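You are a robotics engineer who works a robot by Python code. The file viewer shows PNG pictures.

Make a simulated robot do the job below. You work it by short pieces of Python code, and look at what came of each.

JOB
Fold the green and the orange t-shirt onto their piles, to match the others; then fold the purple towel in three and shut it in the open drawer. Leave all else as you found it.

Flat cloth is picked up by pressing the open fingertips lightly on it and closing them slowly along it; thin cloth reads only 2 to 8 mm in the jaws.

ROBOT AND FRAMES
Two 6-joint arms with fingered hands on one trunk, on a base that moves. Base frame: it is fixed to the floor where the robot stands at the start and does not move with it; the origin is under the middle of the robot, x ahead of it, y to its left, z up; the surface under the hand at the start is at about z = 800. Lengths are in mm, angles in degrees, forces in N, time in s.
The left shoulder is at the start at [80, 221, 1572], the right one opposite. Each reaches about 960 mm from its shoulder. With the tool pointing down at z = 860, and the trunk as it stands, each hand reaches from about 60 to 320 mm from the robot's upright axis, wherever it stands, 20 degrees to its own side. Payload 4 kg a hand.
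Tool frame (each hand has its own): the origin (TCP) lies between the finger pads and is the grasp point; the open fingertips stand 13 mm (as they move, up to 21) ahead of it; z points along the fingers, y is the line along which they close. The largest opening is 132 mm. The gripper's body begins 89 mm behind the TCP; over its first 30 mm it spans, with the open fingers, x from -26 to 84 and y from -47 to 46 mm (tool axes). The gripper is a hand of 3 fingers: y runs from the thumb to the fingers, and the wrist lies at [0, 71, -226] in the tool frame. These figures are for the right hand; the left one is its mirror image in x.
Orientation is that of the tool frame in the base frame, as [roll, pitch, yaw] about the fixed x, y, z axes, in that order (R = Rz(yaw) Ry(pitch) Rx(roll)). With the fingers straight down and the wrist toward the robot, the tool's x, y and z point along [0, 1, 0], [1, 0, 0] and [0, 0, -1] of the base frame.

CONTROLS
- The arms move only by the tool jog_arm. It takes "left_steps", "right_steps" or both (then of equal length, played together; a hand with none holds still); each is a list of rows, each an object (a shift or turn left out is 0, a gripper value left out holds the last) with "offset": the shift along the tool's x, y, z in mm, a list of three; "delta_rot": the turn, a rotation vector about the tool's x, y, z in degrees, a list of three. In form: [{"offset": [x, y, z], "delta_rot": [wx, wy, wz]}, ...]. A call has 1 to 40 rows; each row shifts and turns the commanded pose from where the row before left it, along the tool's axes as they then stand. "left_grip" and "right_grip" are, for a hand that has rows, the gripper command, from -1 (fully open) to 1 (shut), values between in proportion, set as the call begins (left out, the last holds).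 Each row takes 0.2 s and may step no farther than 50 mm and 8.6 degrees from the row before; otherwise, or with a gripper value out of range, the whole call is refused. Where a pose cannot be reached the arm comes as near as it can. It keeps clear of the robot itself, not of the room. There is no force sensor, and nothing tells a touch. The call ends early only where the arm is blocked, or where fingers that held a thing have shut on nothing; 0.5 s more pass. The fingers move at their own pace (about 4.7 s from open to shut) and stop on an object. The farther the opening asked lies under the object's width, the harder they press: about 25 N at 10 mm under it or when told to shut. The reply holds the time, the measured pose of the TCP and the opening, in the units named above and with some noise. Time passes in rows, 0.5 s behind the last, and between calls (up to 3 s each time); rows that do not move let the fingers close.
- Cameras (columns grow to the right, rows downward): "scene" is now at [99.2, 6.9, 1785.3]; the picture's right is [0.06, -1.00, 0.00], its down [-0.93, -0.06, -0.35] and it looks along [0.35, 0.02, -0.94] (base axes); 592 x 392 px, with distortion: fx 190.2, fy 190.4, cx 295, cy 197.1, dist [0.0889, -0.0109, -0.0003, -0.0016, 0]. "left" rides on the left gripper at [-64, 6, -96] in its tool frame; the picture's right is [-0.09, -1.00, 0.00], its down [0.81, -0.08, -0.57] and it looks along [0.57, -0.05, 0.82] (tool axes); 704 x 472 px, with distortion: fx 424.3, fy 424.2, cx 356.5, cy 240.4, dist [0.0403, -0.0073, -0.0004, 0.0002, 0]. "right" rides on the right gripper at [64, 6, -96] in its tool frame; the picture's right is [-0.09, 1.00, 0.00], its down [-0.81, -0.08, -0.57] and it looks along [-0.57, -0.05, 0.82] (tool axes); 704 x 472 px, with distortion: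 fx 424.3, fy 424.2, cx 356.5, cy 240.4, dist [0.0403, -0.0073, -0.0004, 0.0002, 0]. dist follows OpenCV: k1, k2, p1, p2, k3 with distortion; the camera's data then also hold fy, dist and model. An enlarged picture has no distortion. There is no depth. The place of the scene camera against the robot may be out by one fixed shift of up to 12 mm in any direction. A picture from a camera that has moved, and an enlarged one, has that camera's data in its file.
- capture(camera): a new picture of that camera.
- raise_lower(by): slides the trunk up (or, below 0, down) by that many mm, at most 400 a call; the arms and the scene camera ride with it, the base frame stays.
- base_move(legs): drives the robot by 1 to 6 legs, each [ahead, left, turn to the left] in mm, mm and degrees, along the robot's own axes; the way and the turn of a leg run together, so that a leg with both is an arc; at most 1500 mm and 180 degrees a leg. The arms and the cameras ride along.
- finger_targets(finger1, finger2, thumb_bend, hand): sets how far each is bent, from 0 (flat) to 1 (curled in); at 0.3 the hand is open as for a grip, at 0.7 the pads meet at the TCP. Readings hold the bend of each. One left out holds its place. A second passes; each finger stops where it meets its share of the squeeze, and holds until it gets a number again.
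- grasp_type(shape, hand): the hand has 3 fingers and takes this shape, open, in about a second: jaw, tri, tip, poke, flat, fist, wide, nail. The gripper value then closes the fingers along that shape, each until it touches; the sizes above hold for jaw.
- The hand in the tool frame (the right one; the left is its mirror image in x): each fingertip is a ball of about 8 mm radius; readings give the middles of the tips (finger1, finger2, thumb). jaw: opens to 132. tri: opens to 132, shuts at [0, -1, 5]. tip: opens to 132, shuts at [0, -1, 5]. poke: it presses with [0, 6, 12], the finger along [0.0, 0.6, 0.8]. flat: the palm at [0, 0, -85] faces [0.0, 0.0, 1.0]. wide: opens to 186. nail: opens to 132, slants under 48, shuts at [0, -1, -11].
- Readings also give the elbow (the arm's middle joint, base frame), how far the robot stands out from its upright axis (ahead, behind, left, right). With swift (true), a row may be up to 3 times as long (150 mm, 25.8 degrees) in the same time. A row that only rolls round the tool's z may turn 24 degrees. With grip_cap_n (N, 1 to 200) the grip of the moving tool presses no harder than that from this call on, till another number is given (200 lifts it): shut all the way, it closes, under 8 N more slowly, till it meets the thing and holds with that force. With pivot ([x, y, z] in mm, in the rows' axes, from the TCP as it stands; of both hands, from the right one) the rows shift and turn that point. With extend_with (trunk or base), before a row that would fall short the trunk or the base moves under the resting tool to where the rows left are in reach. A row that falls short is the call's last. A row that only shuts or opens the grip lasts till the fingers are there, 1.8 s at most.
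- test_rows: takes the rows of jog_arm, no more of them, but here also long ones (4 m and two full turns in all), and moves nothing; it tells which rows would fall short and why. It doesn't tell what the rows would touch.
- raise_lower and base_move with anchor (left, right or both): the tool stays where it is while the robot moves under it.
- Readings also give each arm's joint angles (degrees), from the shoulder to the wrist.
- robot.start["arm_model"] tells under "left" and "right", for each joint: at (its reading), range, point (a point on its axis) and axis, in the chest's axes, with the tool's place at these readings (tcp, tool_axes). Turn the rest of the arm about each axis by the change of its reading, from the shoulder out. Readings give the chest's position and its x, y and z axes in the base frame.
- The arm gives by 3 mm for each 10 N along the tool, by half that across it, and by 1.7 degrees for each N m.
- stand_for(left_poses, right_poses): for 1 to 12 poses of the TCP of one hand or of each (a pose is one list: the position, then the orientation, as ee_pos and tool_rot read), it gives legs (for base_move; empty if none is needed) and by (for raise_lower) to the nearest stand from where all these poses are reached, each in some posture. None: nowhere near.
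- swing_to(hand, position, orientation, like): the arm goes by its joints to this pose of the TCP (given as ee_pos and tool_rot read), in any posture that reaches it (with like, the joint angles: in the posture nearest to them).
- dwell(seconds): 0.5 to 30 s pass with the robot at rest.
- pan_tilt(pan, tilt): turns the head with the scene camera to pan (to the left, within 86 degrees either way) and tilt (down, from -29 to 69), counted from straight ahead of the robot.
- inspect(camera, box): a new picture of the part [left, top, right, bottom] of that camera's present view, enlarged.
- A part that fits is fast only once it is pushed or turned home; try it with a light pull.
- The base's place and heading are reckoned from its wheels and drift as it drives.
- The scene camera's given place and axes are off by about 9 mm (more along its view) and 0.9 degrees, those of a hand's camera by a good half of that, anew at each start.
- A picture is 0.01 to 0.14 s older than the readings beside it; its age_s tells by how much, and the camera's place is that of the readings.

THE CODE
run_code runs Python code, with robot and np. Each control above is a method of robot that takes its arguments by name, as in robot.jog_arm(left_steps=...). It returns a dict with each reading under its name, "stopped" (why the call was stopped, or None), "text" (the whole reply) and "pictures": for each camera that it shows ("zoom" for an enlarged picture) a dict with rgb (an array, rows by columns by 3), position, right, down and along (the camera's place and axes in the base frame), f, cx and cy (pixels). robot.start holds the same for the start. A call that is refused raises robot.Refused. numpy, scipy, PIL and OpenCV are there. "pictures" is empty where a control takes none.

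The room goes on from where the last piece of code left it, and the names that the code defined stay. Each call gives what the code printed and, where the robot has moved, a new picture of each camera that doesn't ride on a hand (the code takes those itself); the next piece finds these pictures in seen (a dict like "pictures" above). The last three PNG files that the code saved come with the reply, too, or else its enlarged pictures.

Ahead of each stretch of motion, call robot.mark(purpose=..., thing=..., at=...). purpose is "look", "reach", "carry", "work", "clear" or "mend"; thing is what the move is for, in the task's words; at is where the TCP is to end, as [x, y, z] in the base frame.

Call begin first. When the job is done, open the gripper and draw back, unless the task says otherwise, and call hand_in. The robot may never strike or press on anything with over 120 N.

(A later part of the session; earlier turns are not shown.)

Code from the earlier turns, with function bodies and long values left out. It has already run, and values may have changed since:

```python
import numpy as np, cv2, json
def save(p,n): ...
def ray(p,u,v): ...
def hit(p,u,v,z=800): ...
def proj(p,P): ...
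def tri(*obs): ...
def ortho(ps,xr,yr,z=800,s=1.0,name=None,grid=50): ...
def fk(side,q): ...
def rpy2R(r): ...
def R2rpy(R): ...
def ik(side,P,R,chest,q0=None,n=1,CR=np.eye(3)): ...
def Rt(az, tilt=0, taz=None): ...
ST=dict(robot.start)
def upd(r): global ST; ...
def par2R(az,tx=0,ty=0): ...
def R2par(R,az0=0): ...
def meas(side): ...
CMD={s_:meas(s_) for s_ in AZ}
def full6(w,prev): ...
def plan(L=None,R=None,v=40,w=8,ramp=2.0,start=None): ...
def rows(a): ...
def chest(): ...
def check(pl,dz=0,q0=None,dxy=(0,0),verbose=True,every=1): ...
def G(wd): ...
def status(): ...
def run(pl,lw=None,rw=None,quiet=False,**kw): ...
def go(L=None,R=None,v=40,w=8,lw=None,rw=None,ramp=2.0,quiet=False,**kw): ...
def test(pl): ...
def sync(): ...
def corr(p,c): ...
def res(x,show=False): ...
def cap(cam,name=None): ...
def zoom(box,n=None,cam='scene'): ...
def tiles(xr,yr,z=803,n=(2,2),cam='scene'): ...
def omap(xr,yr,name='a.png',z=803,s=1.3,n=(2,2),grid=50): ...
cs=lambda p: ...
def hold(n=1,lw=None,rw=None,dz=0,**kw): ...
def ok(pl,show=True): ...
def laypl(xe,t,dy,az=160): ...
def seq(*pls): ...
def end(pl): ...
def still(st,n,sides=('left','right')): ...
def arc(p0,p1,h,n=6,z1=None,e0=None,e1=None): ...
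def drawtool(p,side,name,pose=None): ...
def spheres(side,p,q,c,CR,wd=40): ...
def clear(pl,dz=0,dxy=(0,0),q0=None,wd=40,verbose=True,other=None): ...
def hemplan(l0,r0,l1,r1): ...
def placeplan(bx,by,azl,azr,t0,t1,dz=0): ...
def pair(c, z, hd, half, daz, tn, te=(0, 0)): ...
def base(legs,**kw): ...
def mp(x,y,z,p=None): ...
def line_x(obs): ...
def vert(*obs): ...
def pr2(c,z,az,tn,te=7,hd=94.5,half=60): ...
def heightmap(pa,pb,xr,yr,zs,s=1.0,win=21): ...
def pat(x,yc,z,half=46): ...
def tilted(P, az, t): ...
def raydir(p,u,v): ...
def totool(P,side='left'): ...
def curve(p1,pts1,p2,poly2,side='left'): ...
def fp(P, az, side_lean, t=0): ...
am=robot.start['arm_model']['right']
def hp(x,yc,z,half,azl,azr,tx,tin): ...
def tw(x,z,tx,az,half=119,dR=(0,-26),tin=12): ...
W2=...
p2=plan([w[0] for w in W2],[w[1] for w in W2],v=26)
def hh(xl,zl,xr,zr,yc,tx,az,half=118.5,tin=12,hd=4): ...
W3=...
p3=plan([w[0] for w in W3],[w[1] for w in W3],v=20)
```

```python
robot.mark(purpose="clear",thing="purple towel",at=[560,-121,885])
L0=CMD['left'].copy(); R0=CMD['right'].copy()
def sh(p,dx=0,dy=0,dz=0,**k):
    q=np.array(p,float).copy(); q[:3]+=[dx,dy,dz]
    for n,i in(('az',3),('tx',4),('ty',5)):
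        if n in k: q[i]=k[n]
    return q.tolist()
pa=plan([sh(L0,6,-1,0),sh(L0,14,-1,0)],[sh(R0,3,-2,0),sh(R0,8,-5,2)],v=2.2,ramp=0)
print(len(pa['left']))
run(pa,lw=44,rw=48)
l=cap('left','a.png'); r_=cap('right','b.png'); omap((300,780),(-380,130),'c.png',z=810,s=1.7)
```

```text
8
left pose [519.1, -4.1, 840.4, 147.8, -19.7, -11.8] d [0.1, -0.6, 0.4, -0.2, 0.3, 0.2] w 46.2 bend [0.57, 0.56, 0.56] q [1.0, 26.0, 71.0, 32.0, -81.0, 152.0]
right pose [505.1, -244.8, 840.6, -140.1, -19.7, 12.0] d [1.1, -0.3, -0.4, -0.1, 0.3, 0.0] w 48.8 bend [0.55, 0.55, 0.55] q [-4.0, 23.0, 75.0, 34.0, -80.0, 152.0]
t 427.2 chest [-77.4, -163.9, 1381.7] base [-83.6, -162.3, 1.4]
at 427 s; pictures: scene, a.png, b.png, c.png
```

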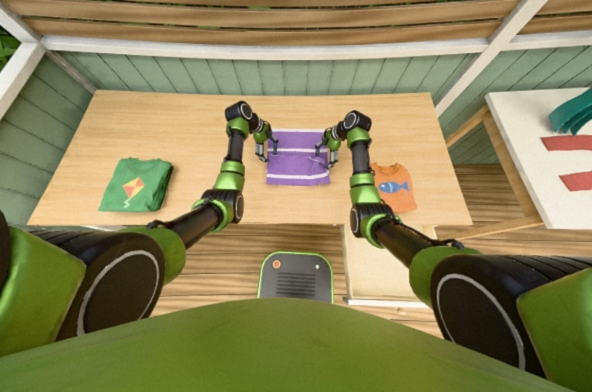

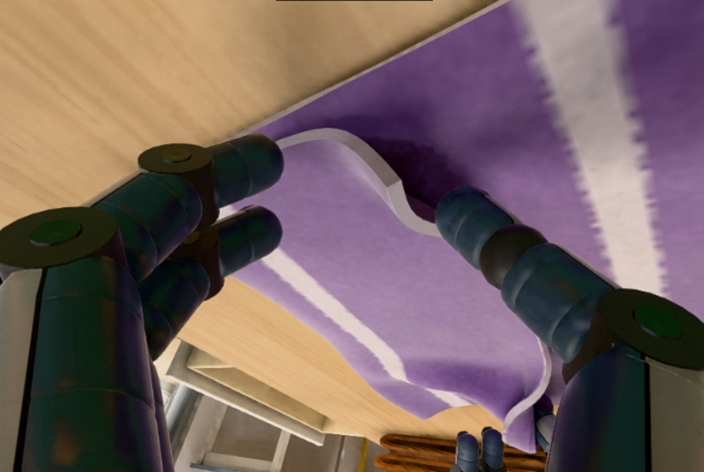

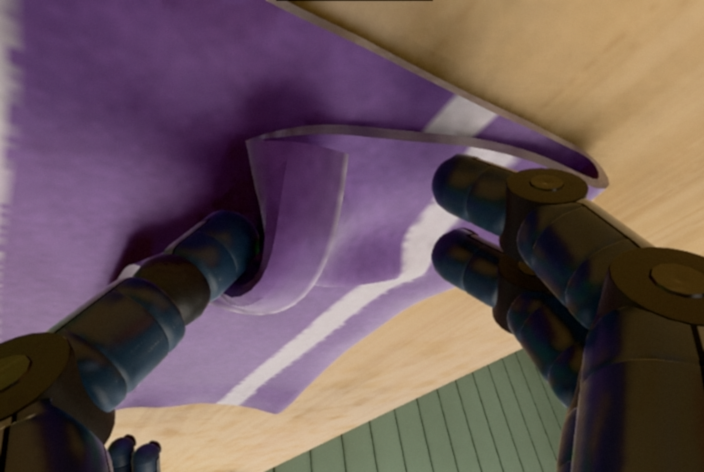

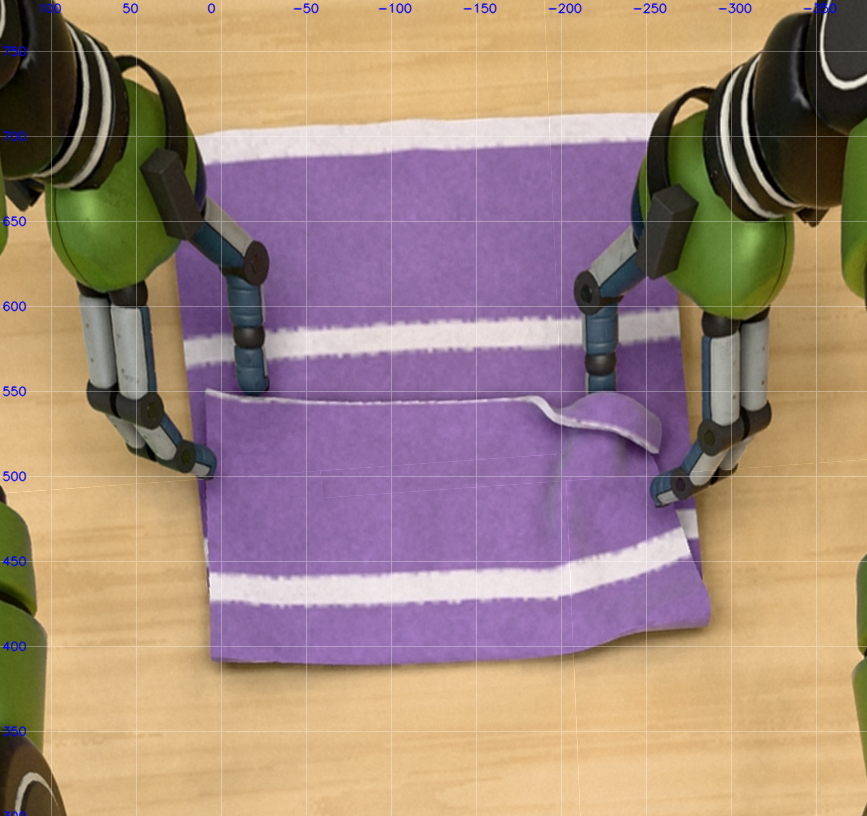

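```python
print(am['range'])
zr=zoom([200,100,400,330],'a.png','right'); zs=zoom([308,146,336,168],'b.png')
for dz,dx in ((-70,0),(0,60)):
    A=([685,8,815,152,-3,0],[700,-236,815,-146,-3,0])
    st={'left':np.array(A[0],float),'right':np.array(A[1],float)}
    W=[hh(660,880,675,880,-116,5,145),hh(560,945,575,945,-122,10,143),hh(460,900,475,900,-128,15,140),hh(425,850,440,850,-130,20,138)]
    pl=plan([w[0] for w in W],[w[1] for w in W],start=st)
    _=clear(pl,dz=dz,dxy=(dx,0),verbose=2,wd=0)
```

```text
[[-107.0, 107.0], [-66.0, 124.0], [0.0, 0.0], [2.0, 147.0], [-164.0, 164.0], [-115.0, 115.0], [-172.0, 172.0]]
clearance 135 at row 0 of 12 parts [6, 6] ikerr 0.0 at 6
   left [ -3. -10.  43.  20. -80. 135.] [  2.  47. 122.  40. -57. 153.]
   right [ -8.  -7.  30.  20. -77. 136.] [ -5.  54. 120.  35. -51. 152.]
clearance 135 at row 0 of 12 parts [6, 6] ikerr 0.0 at 6
   left [ -3. -21.  54.  20. -73. 123.] [  3.  34. 122.  47. -52. 149.]
   right [ -9. -19.  46.  19. -70. 128.] [ -5.  39. 120.  40. -48. 150.]
at 427 s; pictures: a.png, b.png
```

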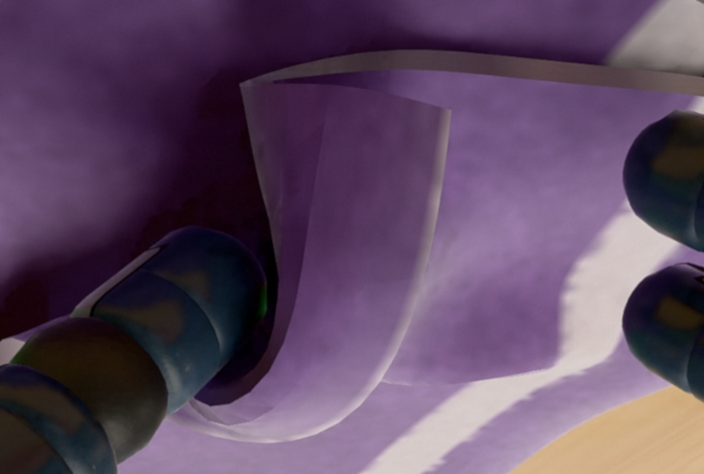

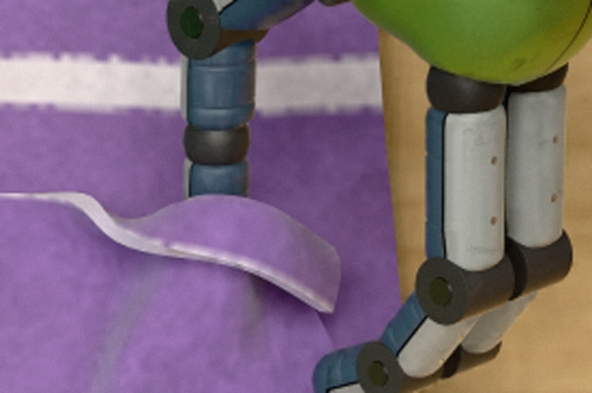

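```python
print(tri((zr,450,110),(zs,333,311)), tri((zr,241,83),(zs,340,262)))
p=meas('right'); R_=par2R(*p[3:])
for t in ST['right_fingertips']: print((p[:3]+R_@np.array(t)).round(1))
curve(zs,[(280,275),(230,255),(170,245),(110,225)],zr,[(450,110),(440,220),(410,320),(370,390),(300,438),(220,435),(170,410)],'right')
```

```text
(array([ 507.7, -256.5,  819.6]), [0.3, 0.3]) (array([ 529.8, -253.8,  818.6]), [6.5, 6.5])
[ 486.4 -272.6  834.6]
[ 471.5 -256.1  845.1]
[ 528.9 -222.9  832.5]
(280, 275) (array([ 505.2, -239.3,  840.4]), [0.0, 0.0]) [-3.9 -3.7  1.3]
(230, 255) (array([ 506.3, -225.1,  847. ]), [0.0, 0.0]) [-16.  -13.   -2.3]
(170, 245) (array([ 508.9, -209.1,  845.9]), [0.1, 0.1]) [-25.8 -25.5   1.1]
(110, 225) (array([ 520.7, -193.3,  835.6]), [0.0, 0.0]) [-26.6 -46.    9.9]
at 427 s; pictures: none, as the robot has not moved
```

```python
robot.mark(purpose="work",thing="purple towel",at=[605,-236,838])
pl=plan([[530,-3,850,149,-15,-9],[560,0,862,151,-10,-6],[590,3,868,152,-6,-3],[620,5,868,153,-4,0]],
        [[516,-226,837,-150,-8,5],[545,-225,836,-152,-2,0],[575,-230,835,-152,0,0],[607,-236,835,-151,0,0]],v=14,w=6)
print(len(pl['left']),ok(pl)); run(pl)
r_=cap('right','b.png'); omap((300,780),(-380,130),'c.png',z=810,s=1.7)
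```

```text
13 True
left pose [620.1, 3.6, 868.7, 152.7, -4.0, -0.2] d [0.1, -1.4, 0.7, -0.3, -0.0, -0.2] w 46.2 bend [0.57, 0.56, 0.56] q [-4.0, 32.0, 66.0, 18.0, -66.0, 153.0]
right pose [607.7, -236.6, 834.4, -151.1, 0.0, 0.1] d [0.7, -0.6, -0.6, -0.1, 0.0, 0.1] w 48.8 bend [0.55, 0.55, 0.55] q [-10.0, 27.0, 68.0, 13.0, -57.0, 160.0]
t 429.9 chest [-76.8, -163.8, 1381.7] base [-83.6, -162.3, 1.4]
at 430 s; pictures: scene, b.png, c.png
```

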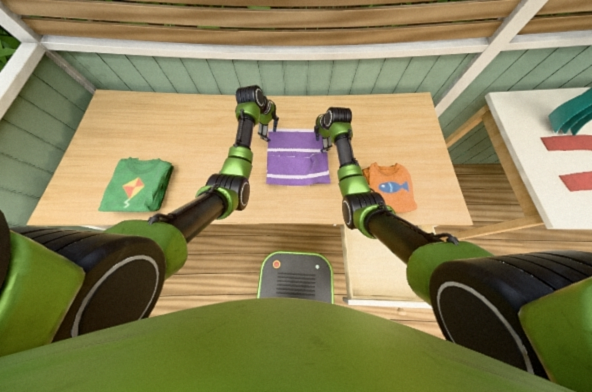

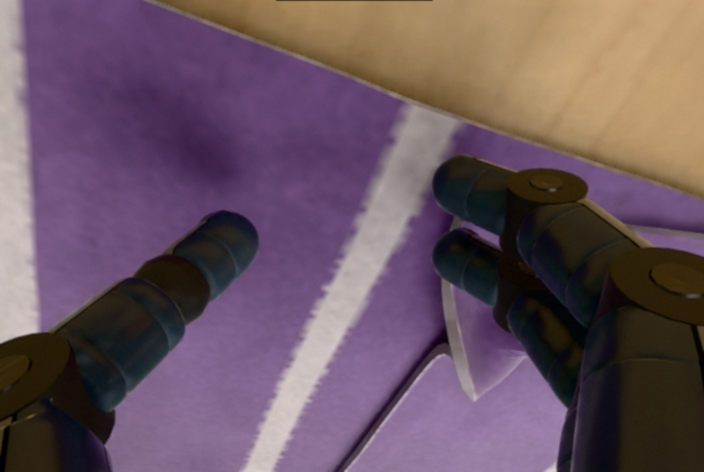

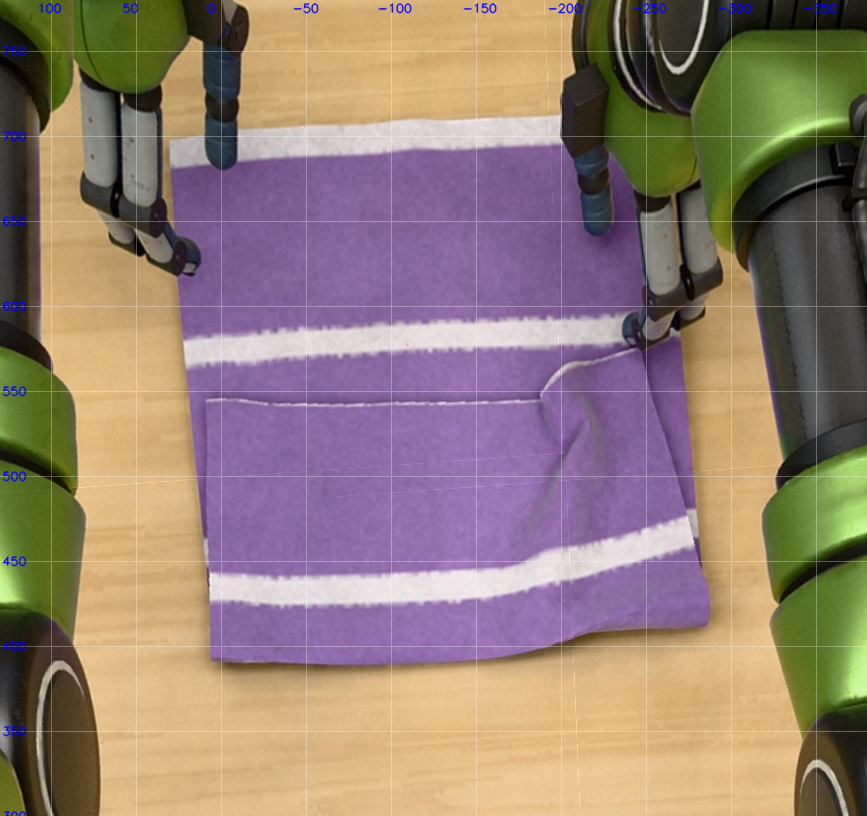

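```python
robot.mark(purpose="work",thing="purple towel",at=[560,-135,824])
pl=plan([[595,-16,858,153,-2,0],[560,-33,842,153,0,0],[552,-35,823.5,153,0,0]],
        [[603,-232,852,-151,0,0],[578,-221,848,-151,0,0],[570,-220,823.5,-151,0,0]],v=14,w=6)
p2=plan([[551,-23,823.5,153,0,0]],[[567,-244,823.5,-151,0,0]],v=6,start=end(pl),ramp=1)
print(len(pl['left']),ok(seq(pl,p2))); _=clear(seq(pl,p2),wd=48)
run(pl)
omap((300,780),(-380,130),'a.png',z=810,s=1.7)
run(p2)
r_=cap('right','b.png'); omap((300,780),(-380,130),'c.png',z=810,s=1.7)
```

```text
11 True
clearance 75 at row 10 of 16 parts [6, 6] ikerr 0.0 at 15
left pose [552.4, -35.6, 823.8, 152.8, -0.1, 0.3] d [0.4, -0.6, 0.3, -0.2, -0.1, 0.3] w 46.2 bend [0.57, 0.56, 0.56] q [-8.0, 18.0, 80.0, 14.0, -61.0, 157.0]
right pose [571.2, -220.4, 823.2, -151.1, 0.0, 0.1] d [1.2, -0.4, -0.3, -0.1, 0.0, 0.1] w 48.8 bend [0.55, 0.55, 0.55] q [-13.0, 22.0, 75.0, 11.0, -58.0, 163.0]
t 432.3 chest [-77.5, -164.0, 1381.7] base [-83.6, -162.3, 1.4]
left pose [551.0, -24.4, 823.7, 152.8, -0.1, 0.3] d [0.0, -1.4, 0.2, -0.2, -0.1, 0.3] w 46.0 bend [0.57, 0.56, 0.56] q [-7.0, 18.0, 81.0, 15.0, -62.0, 156.0]
right pose [567.8, -244.1, 822.6, -151.1, 0.0, 0.1] d [0.8, -0.1, -0.9, -0.1, 0.0, 0.1] w 49.0 bend [0.56, 0.56, 0.55] q [-10.0, 20.0, 77.0, 13.0, -59.0, 160.0]
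t 433.8 chest [-77.7, -163.9, 1381.7] base [-83.7, -162.3, 1.4]
at 434 s; pictures: scene, a.png, b.png, c.png
```

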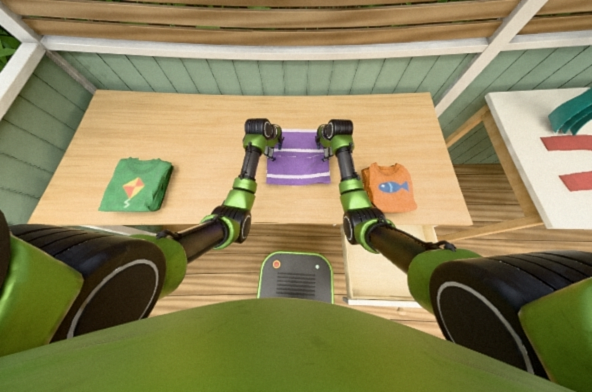

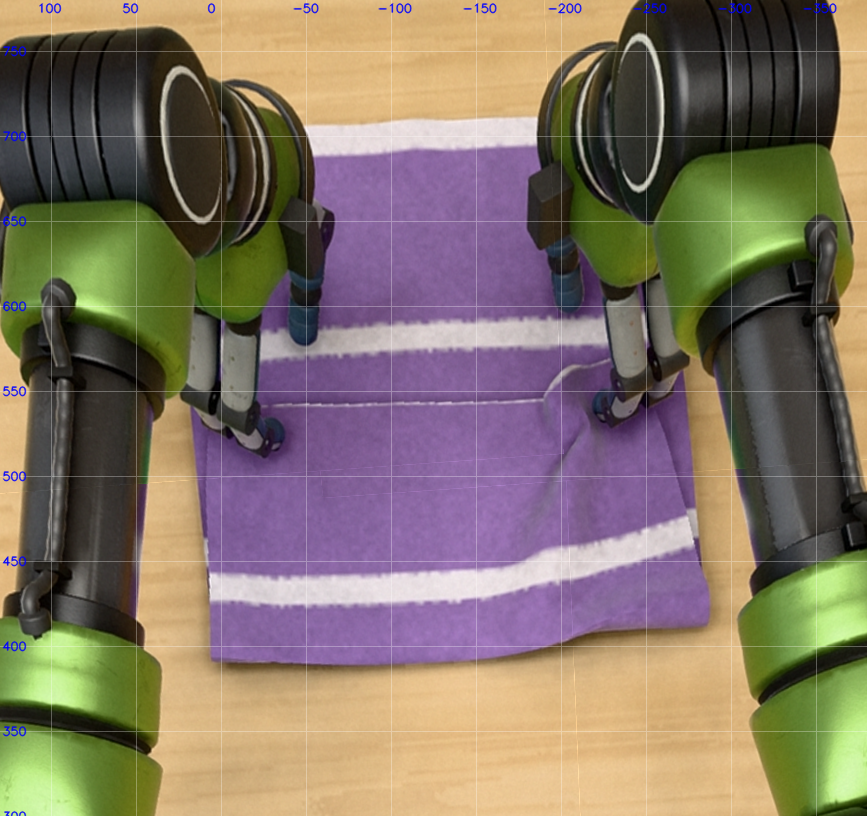

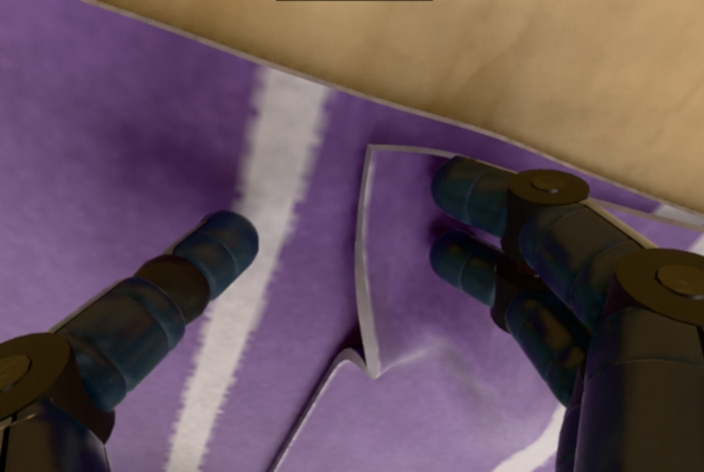

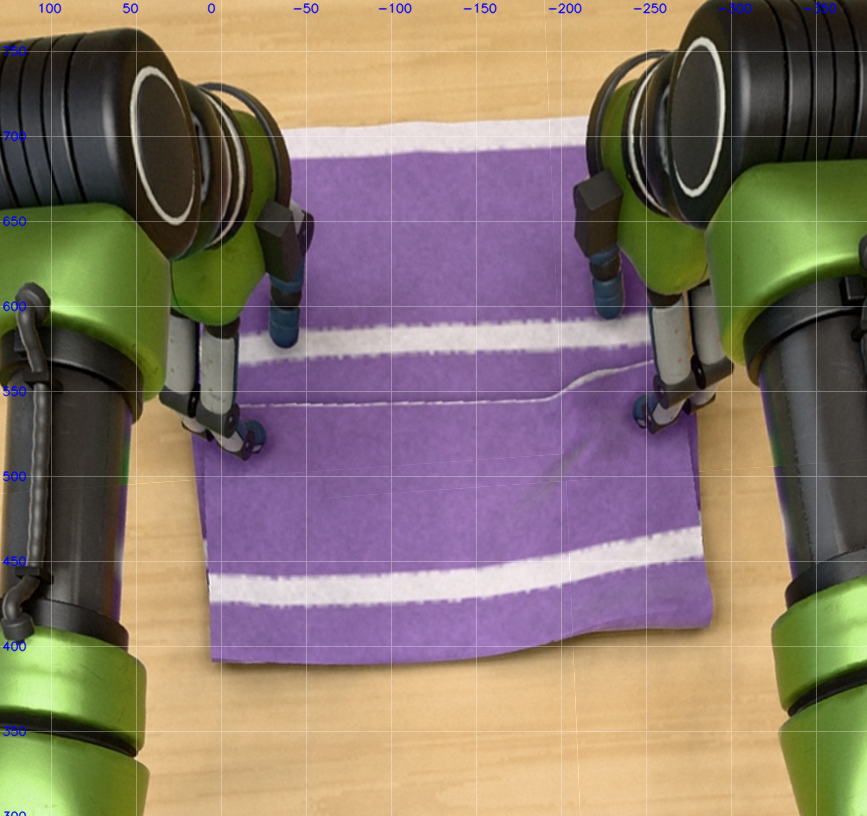

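```python
robot.mark(purpose="reach",thing="purple towel",at=[690,-115,850])
pl=plan([[556,-25,840,154,0,0],[590,-35,854,158,-3,0],[620,-42,856,160,-4,1]],
        [[572,-248,840,-151,0,0],[605,-270,854,-153,-3,0],[636,-283,856,-154,-4,-1]],v=22,w=6)
print(len(pl['left']),ok(pl)); run(pl,lw=42,rw=42,quiet=True)
base([[62,46,0]])
l=cap('left','a.png'); r_=cap('right','b.png'); omap((300,780),(-380,130),'c.png',z=806,s=1.7)
```

```text
8 True
left pose [680.9, 2.9, 856.7, 159.8, -3.9, 1.1] d [0.0, 0.0, 0.0, 0.0, 0.0, 0.0] w 42.5 bend [0.57, 0.57, 0.57] q [-9.0, 32.0, 64.0, 8.0, -62.0, 166.0]
right pose [697.4, -237.4, 855.6, -154.2, -3.9, -0.8] d [0.0, 0.0, 0.0, 0.0, 0.0, 0.0] w 41.2 bend [0.57, 0.57, 0.58] q [-6.0, 34.0, 61.0, 13.0, -62.0, 159.0]
t 437.5 chest [-16.2, -117.8, 1381.7] base [-18.6, -115.0, 1.1]
at 438 s; pictures: scene, a.png, b.png, c.png
```

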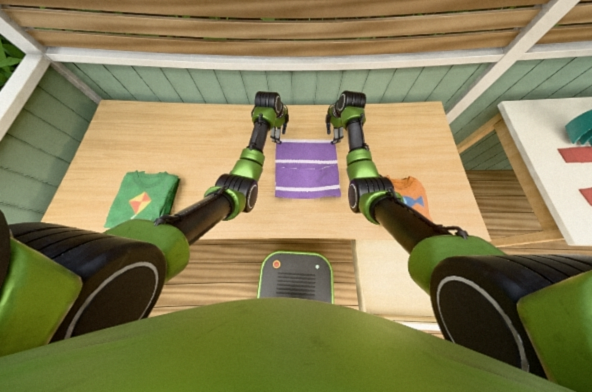

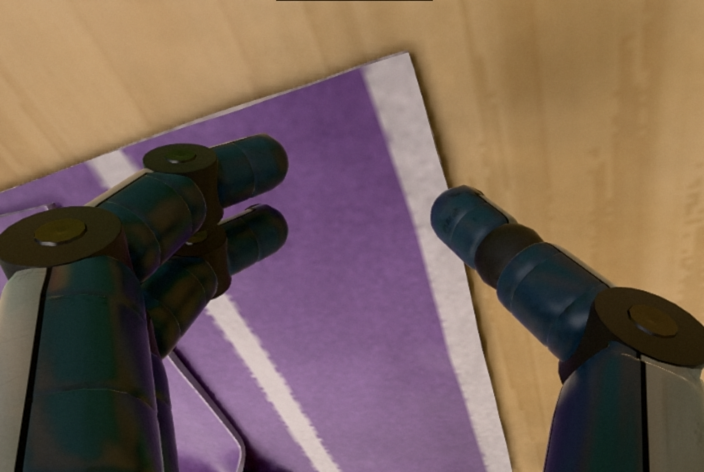

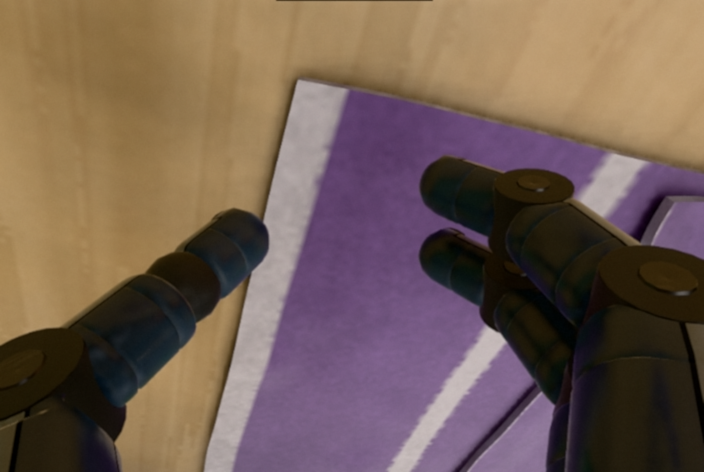

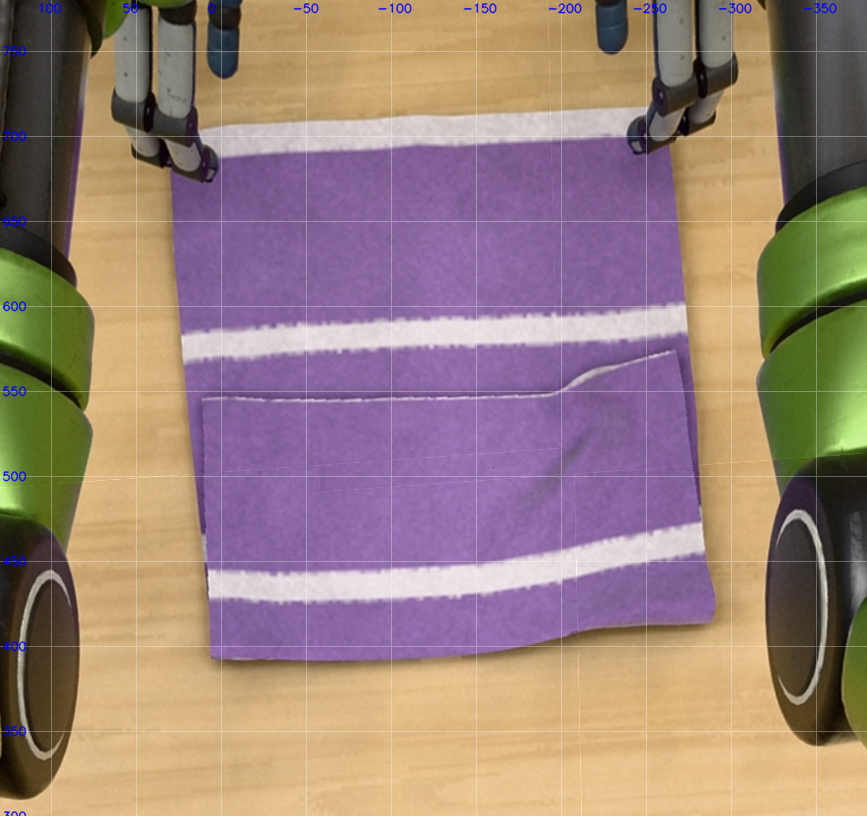

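```python
Q=hit(l,408,54,806); Q2=hit(l,447,185,806); Q3=hit(l,120,152,806); print(Q,Q2,Q3)
P=hit(r_,298,80,806); P2=hit(r_,266,210,806); P3=hit(r_,610,153,806); print(P,P2,P3)
print(hit(r_,666,197,814),hit(l,55,205,812))
def tips(side,par):
    R_=par2R(*par[3:]); return [(np.array(par[:3])+R_@np.array(t)).round(1) for t in ST[side+'_fingertips']]
GL=fp((686,6,814.5),161,0,-5); GR=fp((701,-236,814.5),-158,0,-5)
print(GL,tips('left',GL)); print(GR,tips('right',GR))
```

```text
[700.90673044  30.74096048 806.        ] [706.56024958 -20.402613   806.        ] [583.93818482  22.72048868 806.        ]
[ 718.08389608 -260.22609565  806.        ] [ 716.25360352 -209.30746531  806.        ] [ 601.5782048  -273.26558211  806.        ]
[ 575.19384208 -266.97315222  814.        ] [547.62940462   9.58770819 812.        ]
[686, 6, 814.5, 161, np.float64(-4.727592877996584), np.float64(1.6278407722857835)] [array([662.8,  27.4, 811.9]), array([654.3,   3.8, 812. ]), array([713.8,  -4. , 808.3])]
[701, -236, 814.5, -158, np.float64(-4.635919272833937), np.float64(-1.87303296707956)] [array([ 678.5, -258.1,  812.7]), array([ 669.1, -235.7,  810.8]), array([ 729.3, -225.2,  807.9])]
at 438 s; pictures: none, as the robot has not moved
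```

```python
GL=fp((686,3,814.5),161,0,-5); GR=fp((698,-236,814.5),-158,0,-5)
robot.mark(purpose="reach",thing="purple towel",at=[692,-116,815])
pl=plan([sh(GL,0,0,16),GL],[sh(GR,0,0,16),GR],v=14,ramp=1.5)
def u(az): return np.array([np.cos(np.radians(az)),np.sin(np.radians(az))])
cl={}
for s_,g in(('left',GL),('right',GR)):
    a=np.tile(np.array(g,float),(10,1)); k=np.minimum(np.arange(10)*2.8,19.5); a[:,:2]+=k[:,None]*u(g[3]); cl[s_]=a
print(ok(seq(pl,cl)))
run(pl)
l0=cap('left'); 
run(cl,lw=0,rw=0)
l=cap('left','a.png'); r_=cap('right','b.png'); omap((300,780),(-380,130),'c.png',z=806,s=1.7)
print(ST['left_fingertips'],ST['right_fingertips'])
```

```text
True
left pose [686.9, 3.3, 816.5, 160.9, -4.4, 1.4] d [0.9, 0.3, 2.0, -0.1, 0.3, -0.2] w 42.5 bend [0.57, 0.57, 0.57] q [-10.0, 35.0, 54.0, 8.0, -54.0, 166.0]
right pose [699.2, -235.3, 817.0, -157.7, -4.4, -1.9] d [1.2, 0.7, 2.5, 0.3, 0.2, -0.0] w 41.2 bend [0.57, 0.57, 0.58] q [-7.0, 36.0, 52.0, 10.0, -54.0, 162.0]
t 438.9 chest [-16.2, -117.1, 1381.9] base [-18.5, -115.0, 1.1]
left pose [668.4, 9.7, 817.1, 160.9, -4.4, 1.3] d [0.8, 0.4, 2.6, -0.1, 0.3, -0.3] w 0.0 bend [0.71, 0.71, 0.68] q [-9.0, 31.0, 61.0, 8.0, -57.0, 167.0]
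right pose [681.0, -242.3, 817.0, -157.8, -4.6, -2.0] d [1.1, 1.0, 2.5, 0.2, 0.0, -0.1] w 0.0 bend [0.71, 0.71, 0.68] q [-6.0, 32.0, 59.0, 10.0, -57.0, 162.0]
t 441.2 chest [-17.0, -117.1, 1381.7] base [-18.6, -115.0, 1.1]
[[-11.7, 5.5, 5.4], [12.2, 4.3, 5.9], [1.2, -13.8, 5.2]] [[12.0, 5.3, 6.6], [-12.9, 6.6, 6.2], [-0.6, -12.1, 4.1]]
at 442 s; pictures: scene, a.png, b.png, c.png
```

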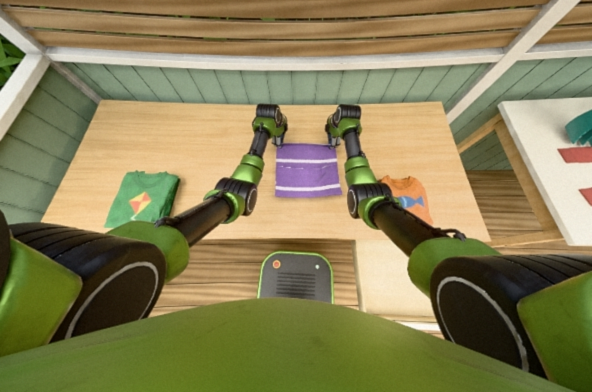

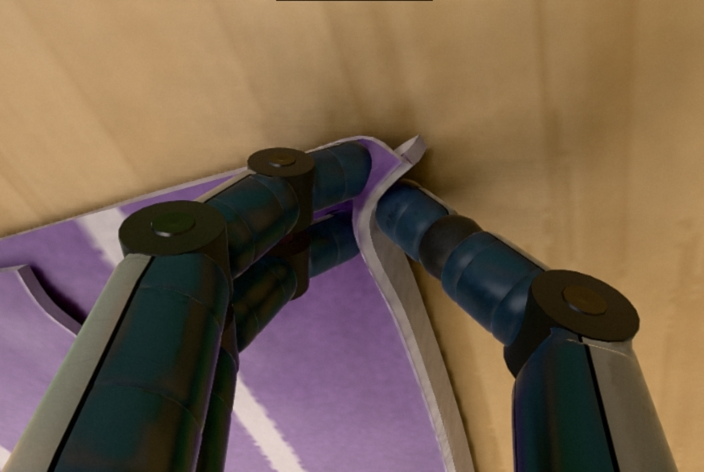

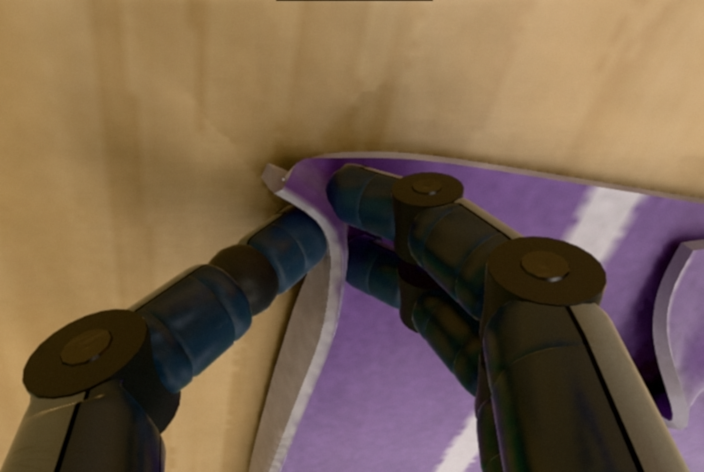

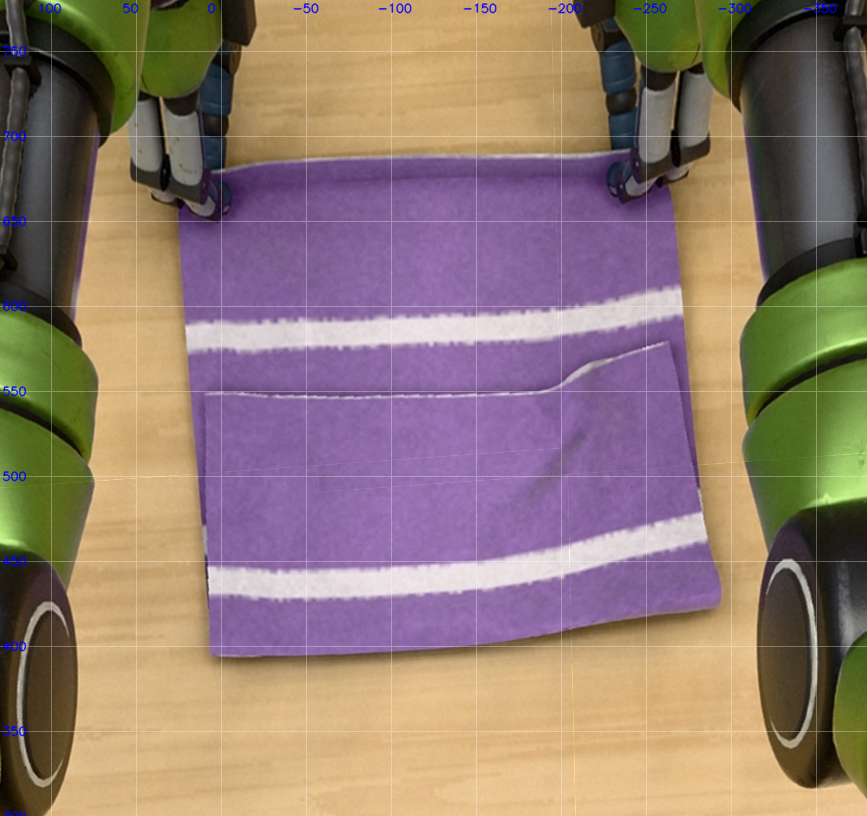

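```python
Lw=[[660,8,850,161,0,0],[622,5,898,160,6,-2],[565,1,916,159,12,-4],[515,-3,893,158,17,-5],[490,-5,864,158,20,-5],[482,-5.5,845,158,20,-5]]
Rw=[[676,-244,848,-158,0,0],[644,-247,892,-157,6,2],[594,-251,908,-156,12,4],[548,-255,888,-155,17,5],[526,-257,862,-154,20,5],[518,-257.5,845,-154,20,5]]
pl=plan(Lw,Rw,v=22,w=6)
print(len(pl['left']),ok(pl)); _=clear(pl,verbose=2,wd=0)
print(np.linalg.norm(pl['left'][:,:3]-pl['right'][:,:3],axis=1).round())
```

```text
16 True
clearance 129 at row 0 of 15 parts [6, 6] ikerr 0.0 at 3
   left [-14. -13.  58.   8. -64. 165.] [ -9.  32. 116.  11. -40. 167.]
   right [ -6.  -9.  57.  10. -63. 150.] [ -4.  32. 112.  22. -44. 163.]
[253. 253. 253. 252. 253. 253. 253. 253. 254. 254. 254. 254. 254. 255. 255. 255.]
at 442 s; pictures: scene
```

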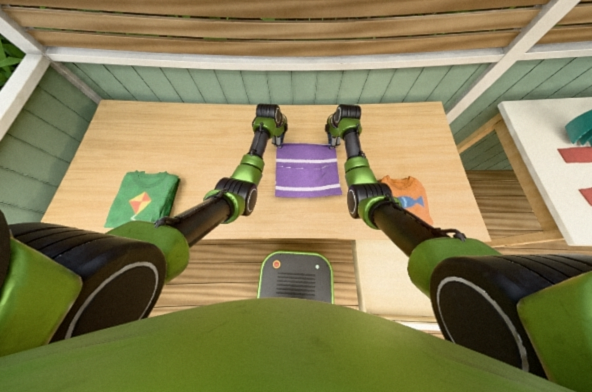

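```python
Lw=[[660,8,850,161,0,0],[622,5,898,161,6,-2],[565,1,916,161,12,-5],[515,-3,893,161,17,-7],[490,-5,864,161,20,-8],[482,-5.5,845,161,20,-8]]
Rw=[[676,-244,848,-159,0,0],[644,-247,892,-161,6,2],[594,-251,908,-163,12,4],[548,-254,888,-165,17,5],[526,-255.5,862,-166,20,5],[518,-256,845,-166,20,5]]
pl=plan(Lw,Rw,v=22,w=6)
print(len(pl['left']),ok(pl)); _=clear(pl,verbose=2,wd=0)
robot.mark(purpose="work",thing="purple towel",at=[500,-131,845])
if ok(pl): run(pl)
l=cap('left','a.png'); r_=cap('right','b.png'); omap((300,780),(-380,130),'c.png',z=815,s=1.7)
```

```text
16 True
clearance 129 at row 0 of 15 parts [6, 6] ikerr 0.1 at 13
   left [-12. -13.  58.   8. -64. 166.] [ -9.  32. 116.  12. -39. 170.]
   right [ -7. -10.  57.   7. -63. 163.] [ -6.  32. 112.  10. -40. 172.]
left pose [482.5, -5.6, 844.8, 161.3, 20.1, -8.0] d [0.5, -0.1, -0.2, 0.3, 0.1, 0.0] w 0.0 bend [0.72, 0.72, 0.68] q [-13.0, -14.0, 113.0, 11.0, -39.0, 169.0]
right pose [517.9, -255.6, 845.0, -166.1, 20.0, 5.0] d [-0.1, 0.4, 0.0, -0.1, -0.0, 0.0] w 1.0 bend [0.71, 0.72, 0.67] q [-7.0, -10.0, 111.0, 8.0, -40.0, 171.0]
t 445.0 chest [-18.0, -117.2, 1381.7] base [-18.5, -115.0, 1.1]
at 445 s; pictures: scene, a.png, b.png, c.png
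```

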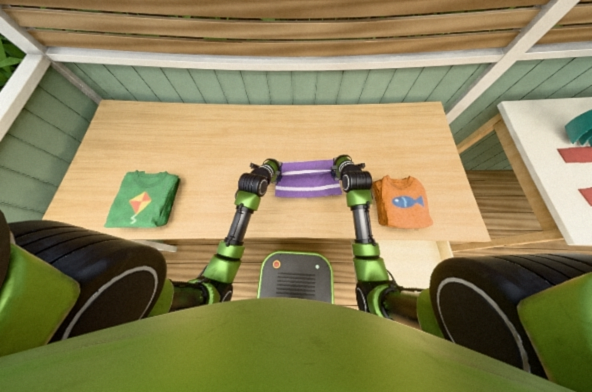

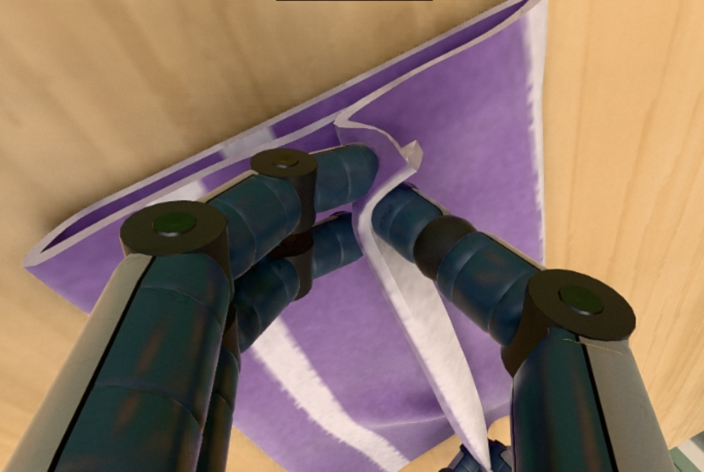

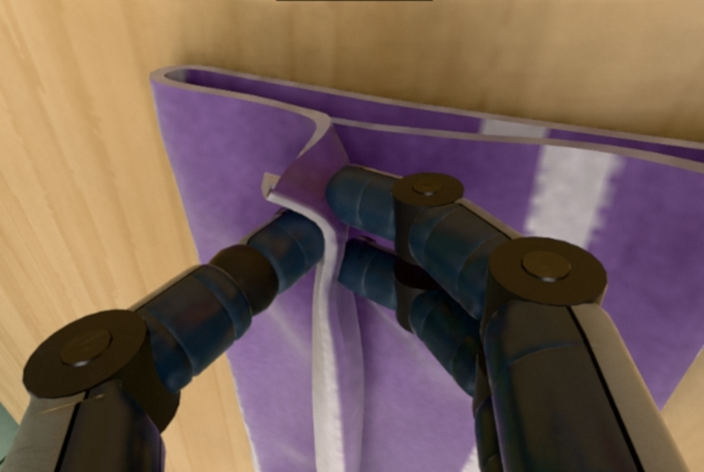

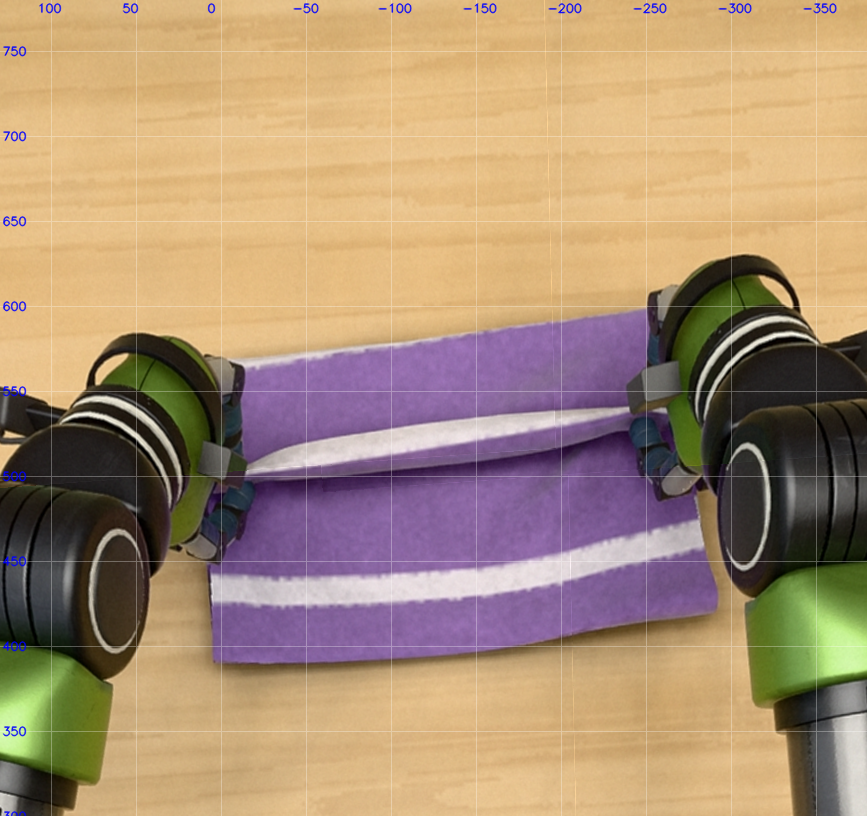

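```python
pl=plan([[451,-7.5,843,160,20,-8]],[[481,-259,843,-165,20,5]],v=12,w=6)
print(ok(pl)); _=clear(pl,verbose=2,wd=0)
robot.mark(purpose="work",thing="purple towel",at=[466,-133,843])
if ok(pl): run(pl)
l=cap('left','a.png'); r_=cap('right','b.png'); omap((300,700),(-380,130),'c.png',z=815,s=1.7)
```

```text
True
clearance 163 at row 0 of 6 parts [6, 6] ikerr 0.0 at 6
   left [-14. -18. 113.  12. -39. 168.] [-12. -13. 116.  12. -38. 168.]
   right [ -8. -15. 110.   7. -40. 170.] [ -7. -10. 115.   8. -39. 172.]
left pose [451.7, -7.8, 842.8, 160.3, 19.8, -8.3] d [0.7, -0.3, -0.2, 0.3, -0.2, -0.3] w 0.0 bend [0.72, 0.72, 0.68] q [-14.0, -18.0, 117.0, 11.0, -38.0, 169.0]
right pose [481.5, -258.5, 843.3, -164.9, 19.8, 4.8] d [0.5, 0.5, 0.3, 0.1, -0.2, -0.2] w 1.0 bend [0.71, 0.72, 0.67] q [-7.0, -16.0, 115.0, 8.0, -40.0, 170.0]
t 446.5 chest [-18.5, -117.1, 1381.7] base [-18.6, -115.0, 1.1]
at 446 s; pictures: scene, a.png, b.png, c.png
```

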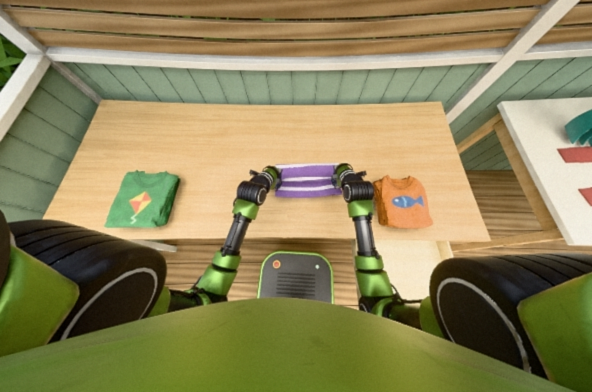

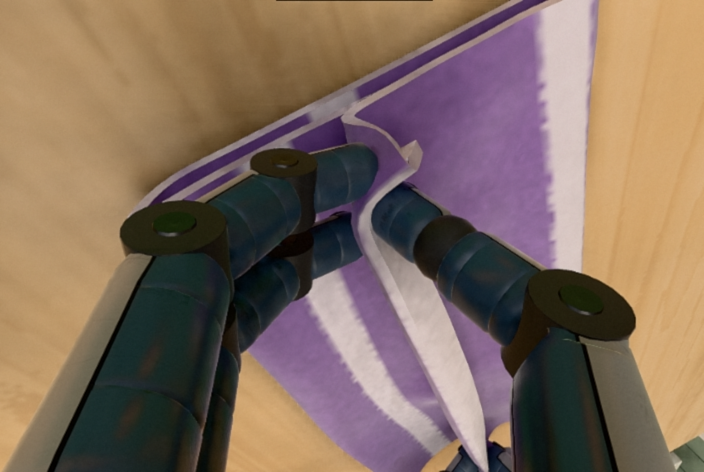

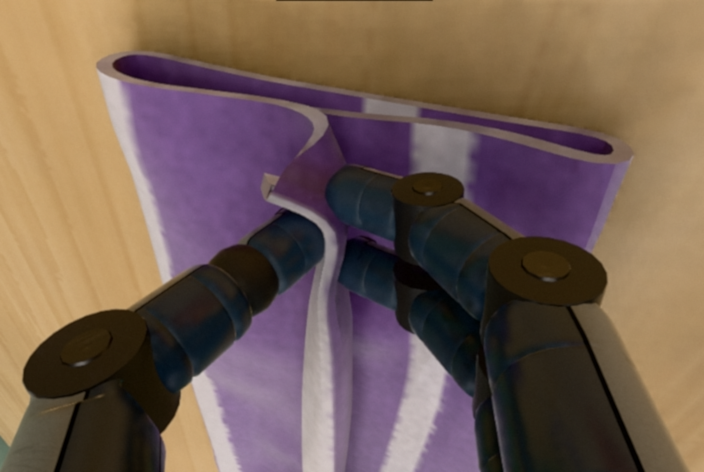

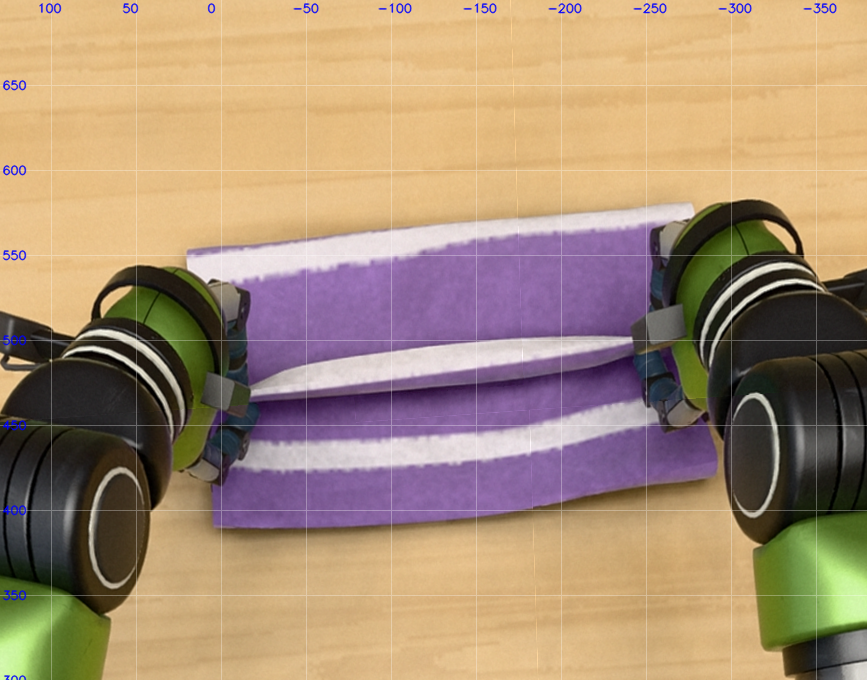

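```python
robot.mark(purpose="clear",thing="purple towel",at=[410,-135,842])
pl=plan([[443,-7,843,158,10,-6],[428,-6,842,155,2,-3]],[[473,-260,843,-162,10,4],[458,-262,842,-157,2,2]],v=4,w=3,ramp=0)
p2=plan([[410,-4,840,150,0,0],[390,-1,840,145,0,0]],[[442,-266,840,-150,0,0],[425,-270,840,-143,0,0]],v=12,w=5,ramp=1,start=end(pl))
print(len(pl['left']),len(p2['left']),ok(seq(pl,p2))); _=clear(seq(pl,p2),verbose=2,wd=44)
```

```text
9 6 True
clearance 153 at row 10 of 13 parts [6, 6] ikerr 0.0 at 1
   left [-15. -18. 116.  11. -69. 157.] [-13. -10. 120.  15. -38. 168.]
   right [ -8. -15. 114.   8. -72. 148.] [ -4.  -8. 117.  21. -39. 170.]
at 446 s; pictures: scene
```

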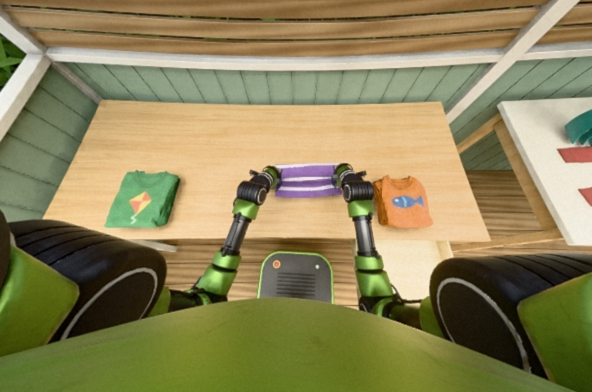

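```python
run(pl,lw=44,rw=44)
l=cap('left','a.png'); r_=cap('right','b.png'); omap((300,700),(-380,130),'c.png',z=815,s=1.7)
```

```text
left pose [428.7, -6.2, 841.8, 155.0, 2.1, -2.8] d [0.7, -0.2, -0.2, 0.0, 0.1, 0.2] w 45.0 bend [0.57, 0.57, 0.56] q [-14.0, -11.0, 116.0, 10.0, -64.0, 168.0]
right pose [458.3, -261.5, 842.3, -156.9, 2.0, 2.0] d [0.3, 0.5, 0.3, 0.1, -0.0, 0.0] w 46.0 bend [0.57, 0.57, 0.56] q [-6.0, -8.0, 115.0, 13.0, -66.0, 163.0]
t 448.6 chest [-18.0, -117.1, 1381.7] base [-18.6, -115.0, 1.1]
at 449 s; pictures: scene, a.png, b.png, c.png
```

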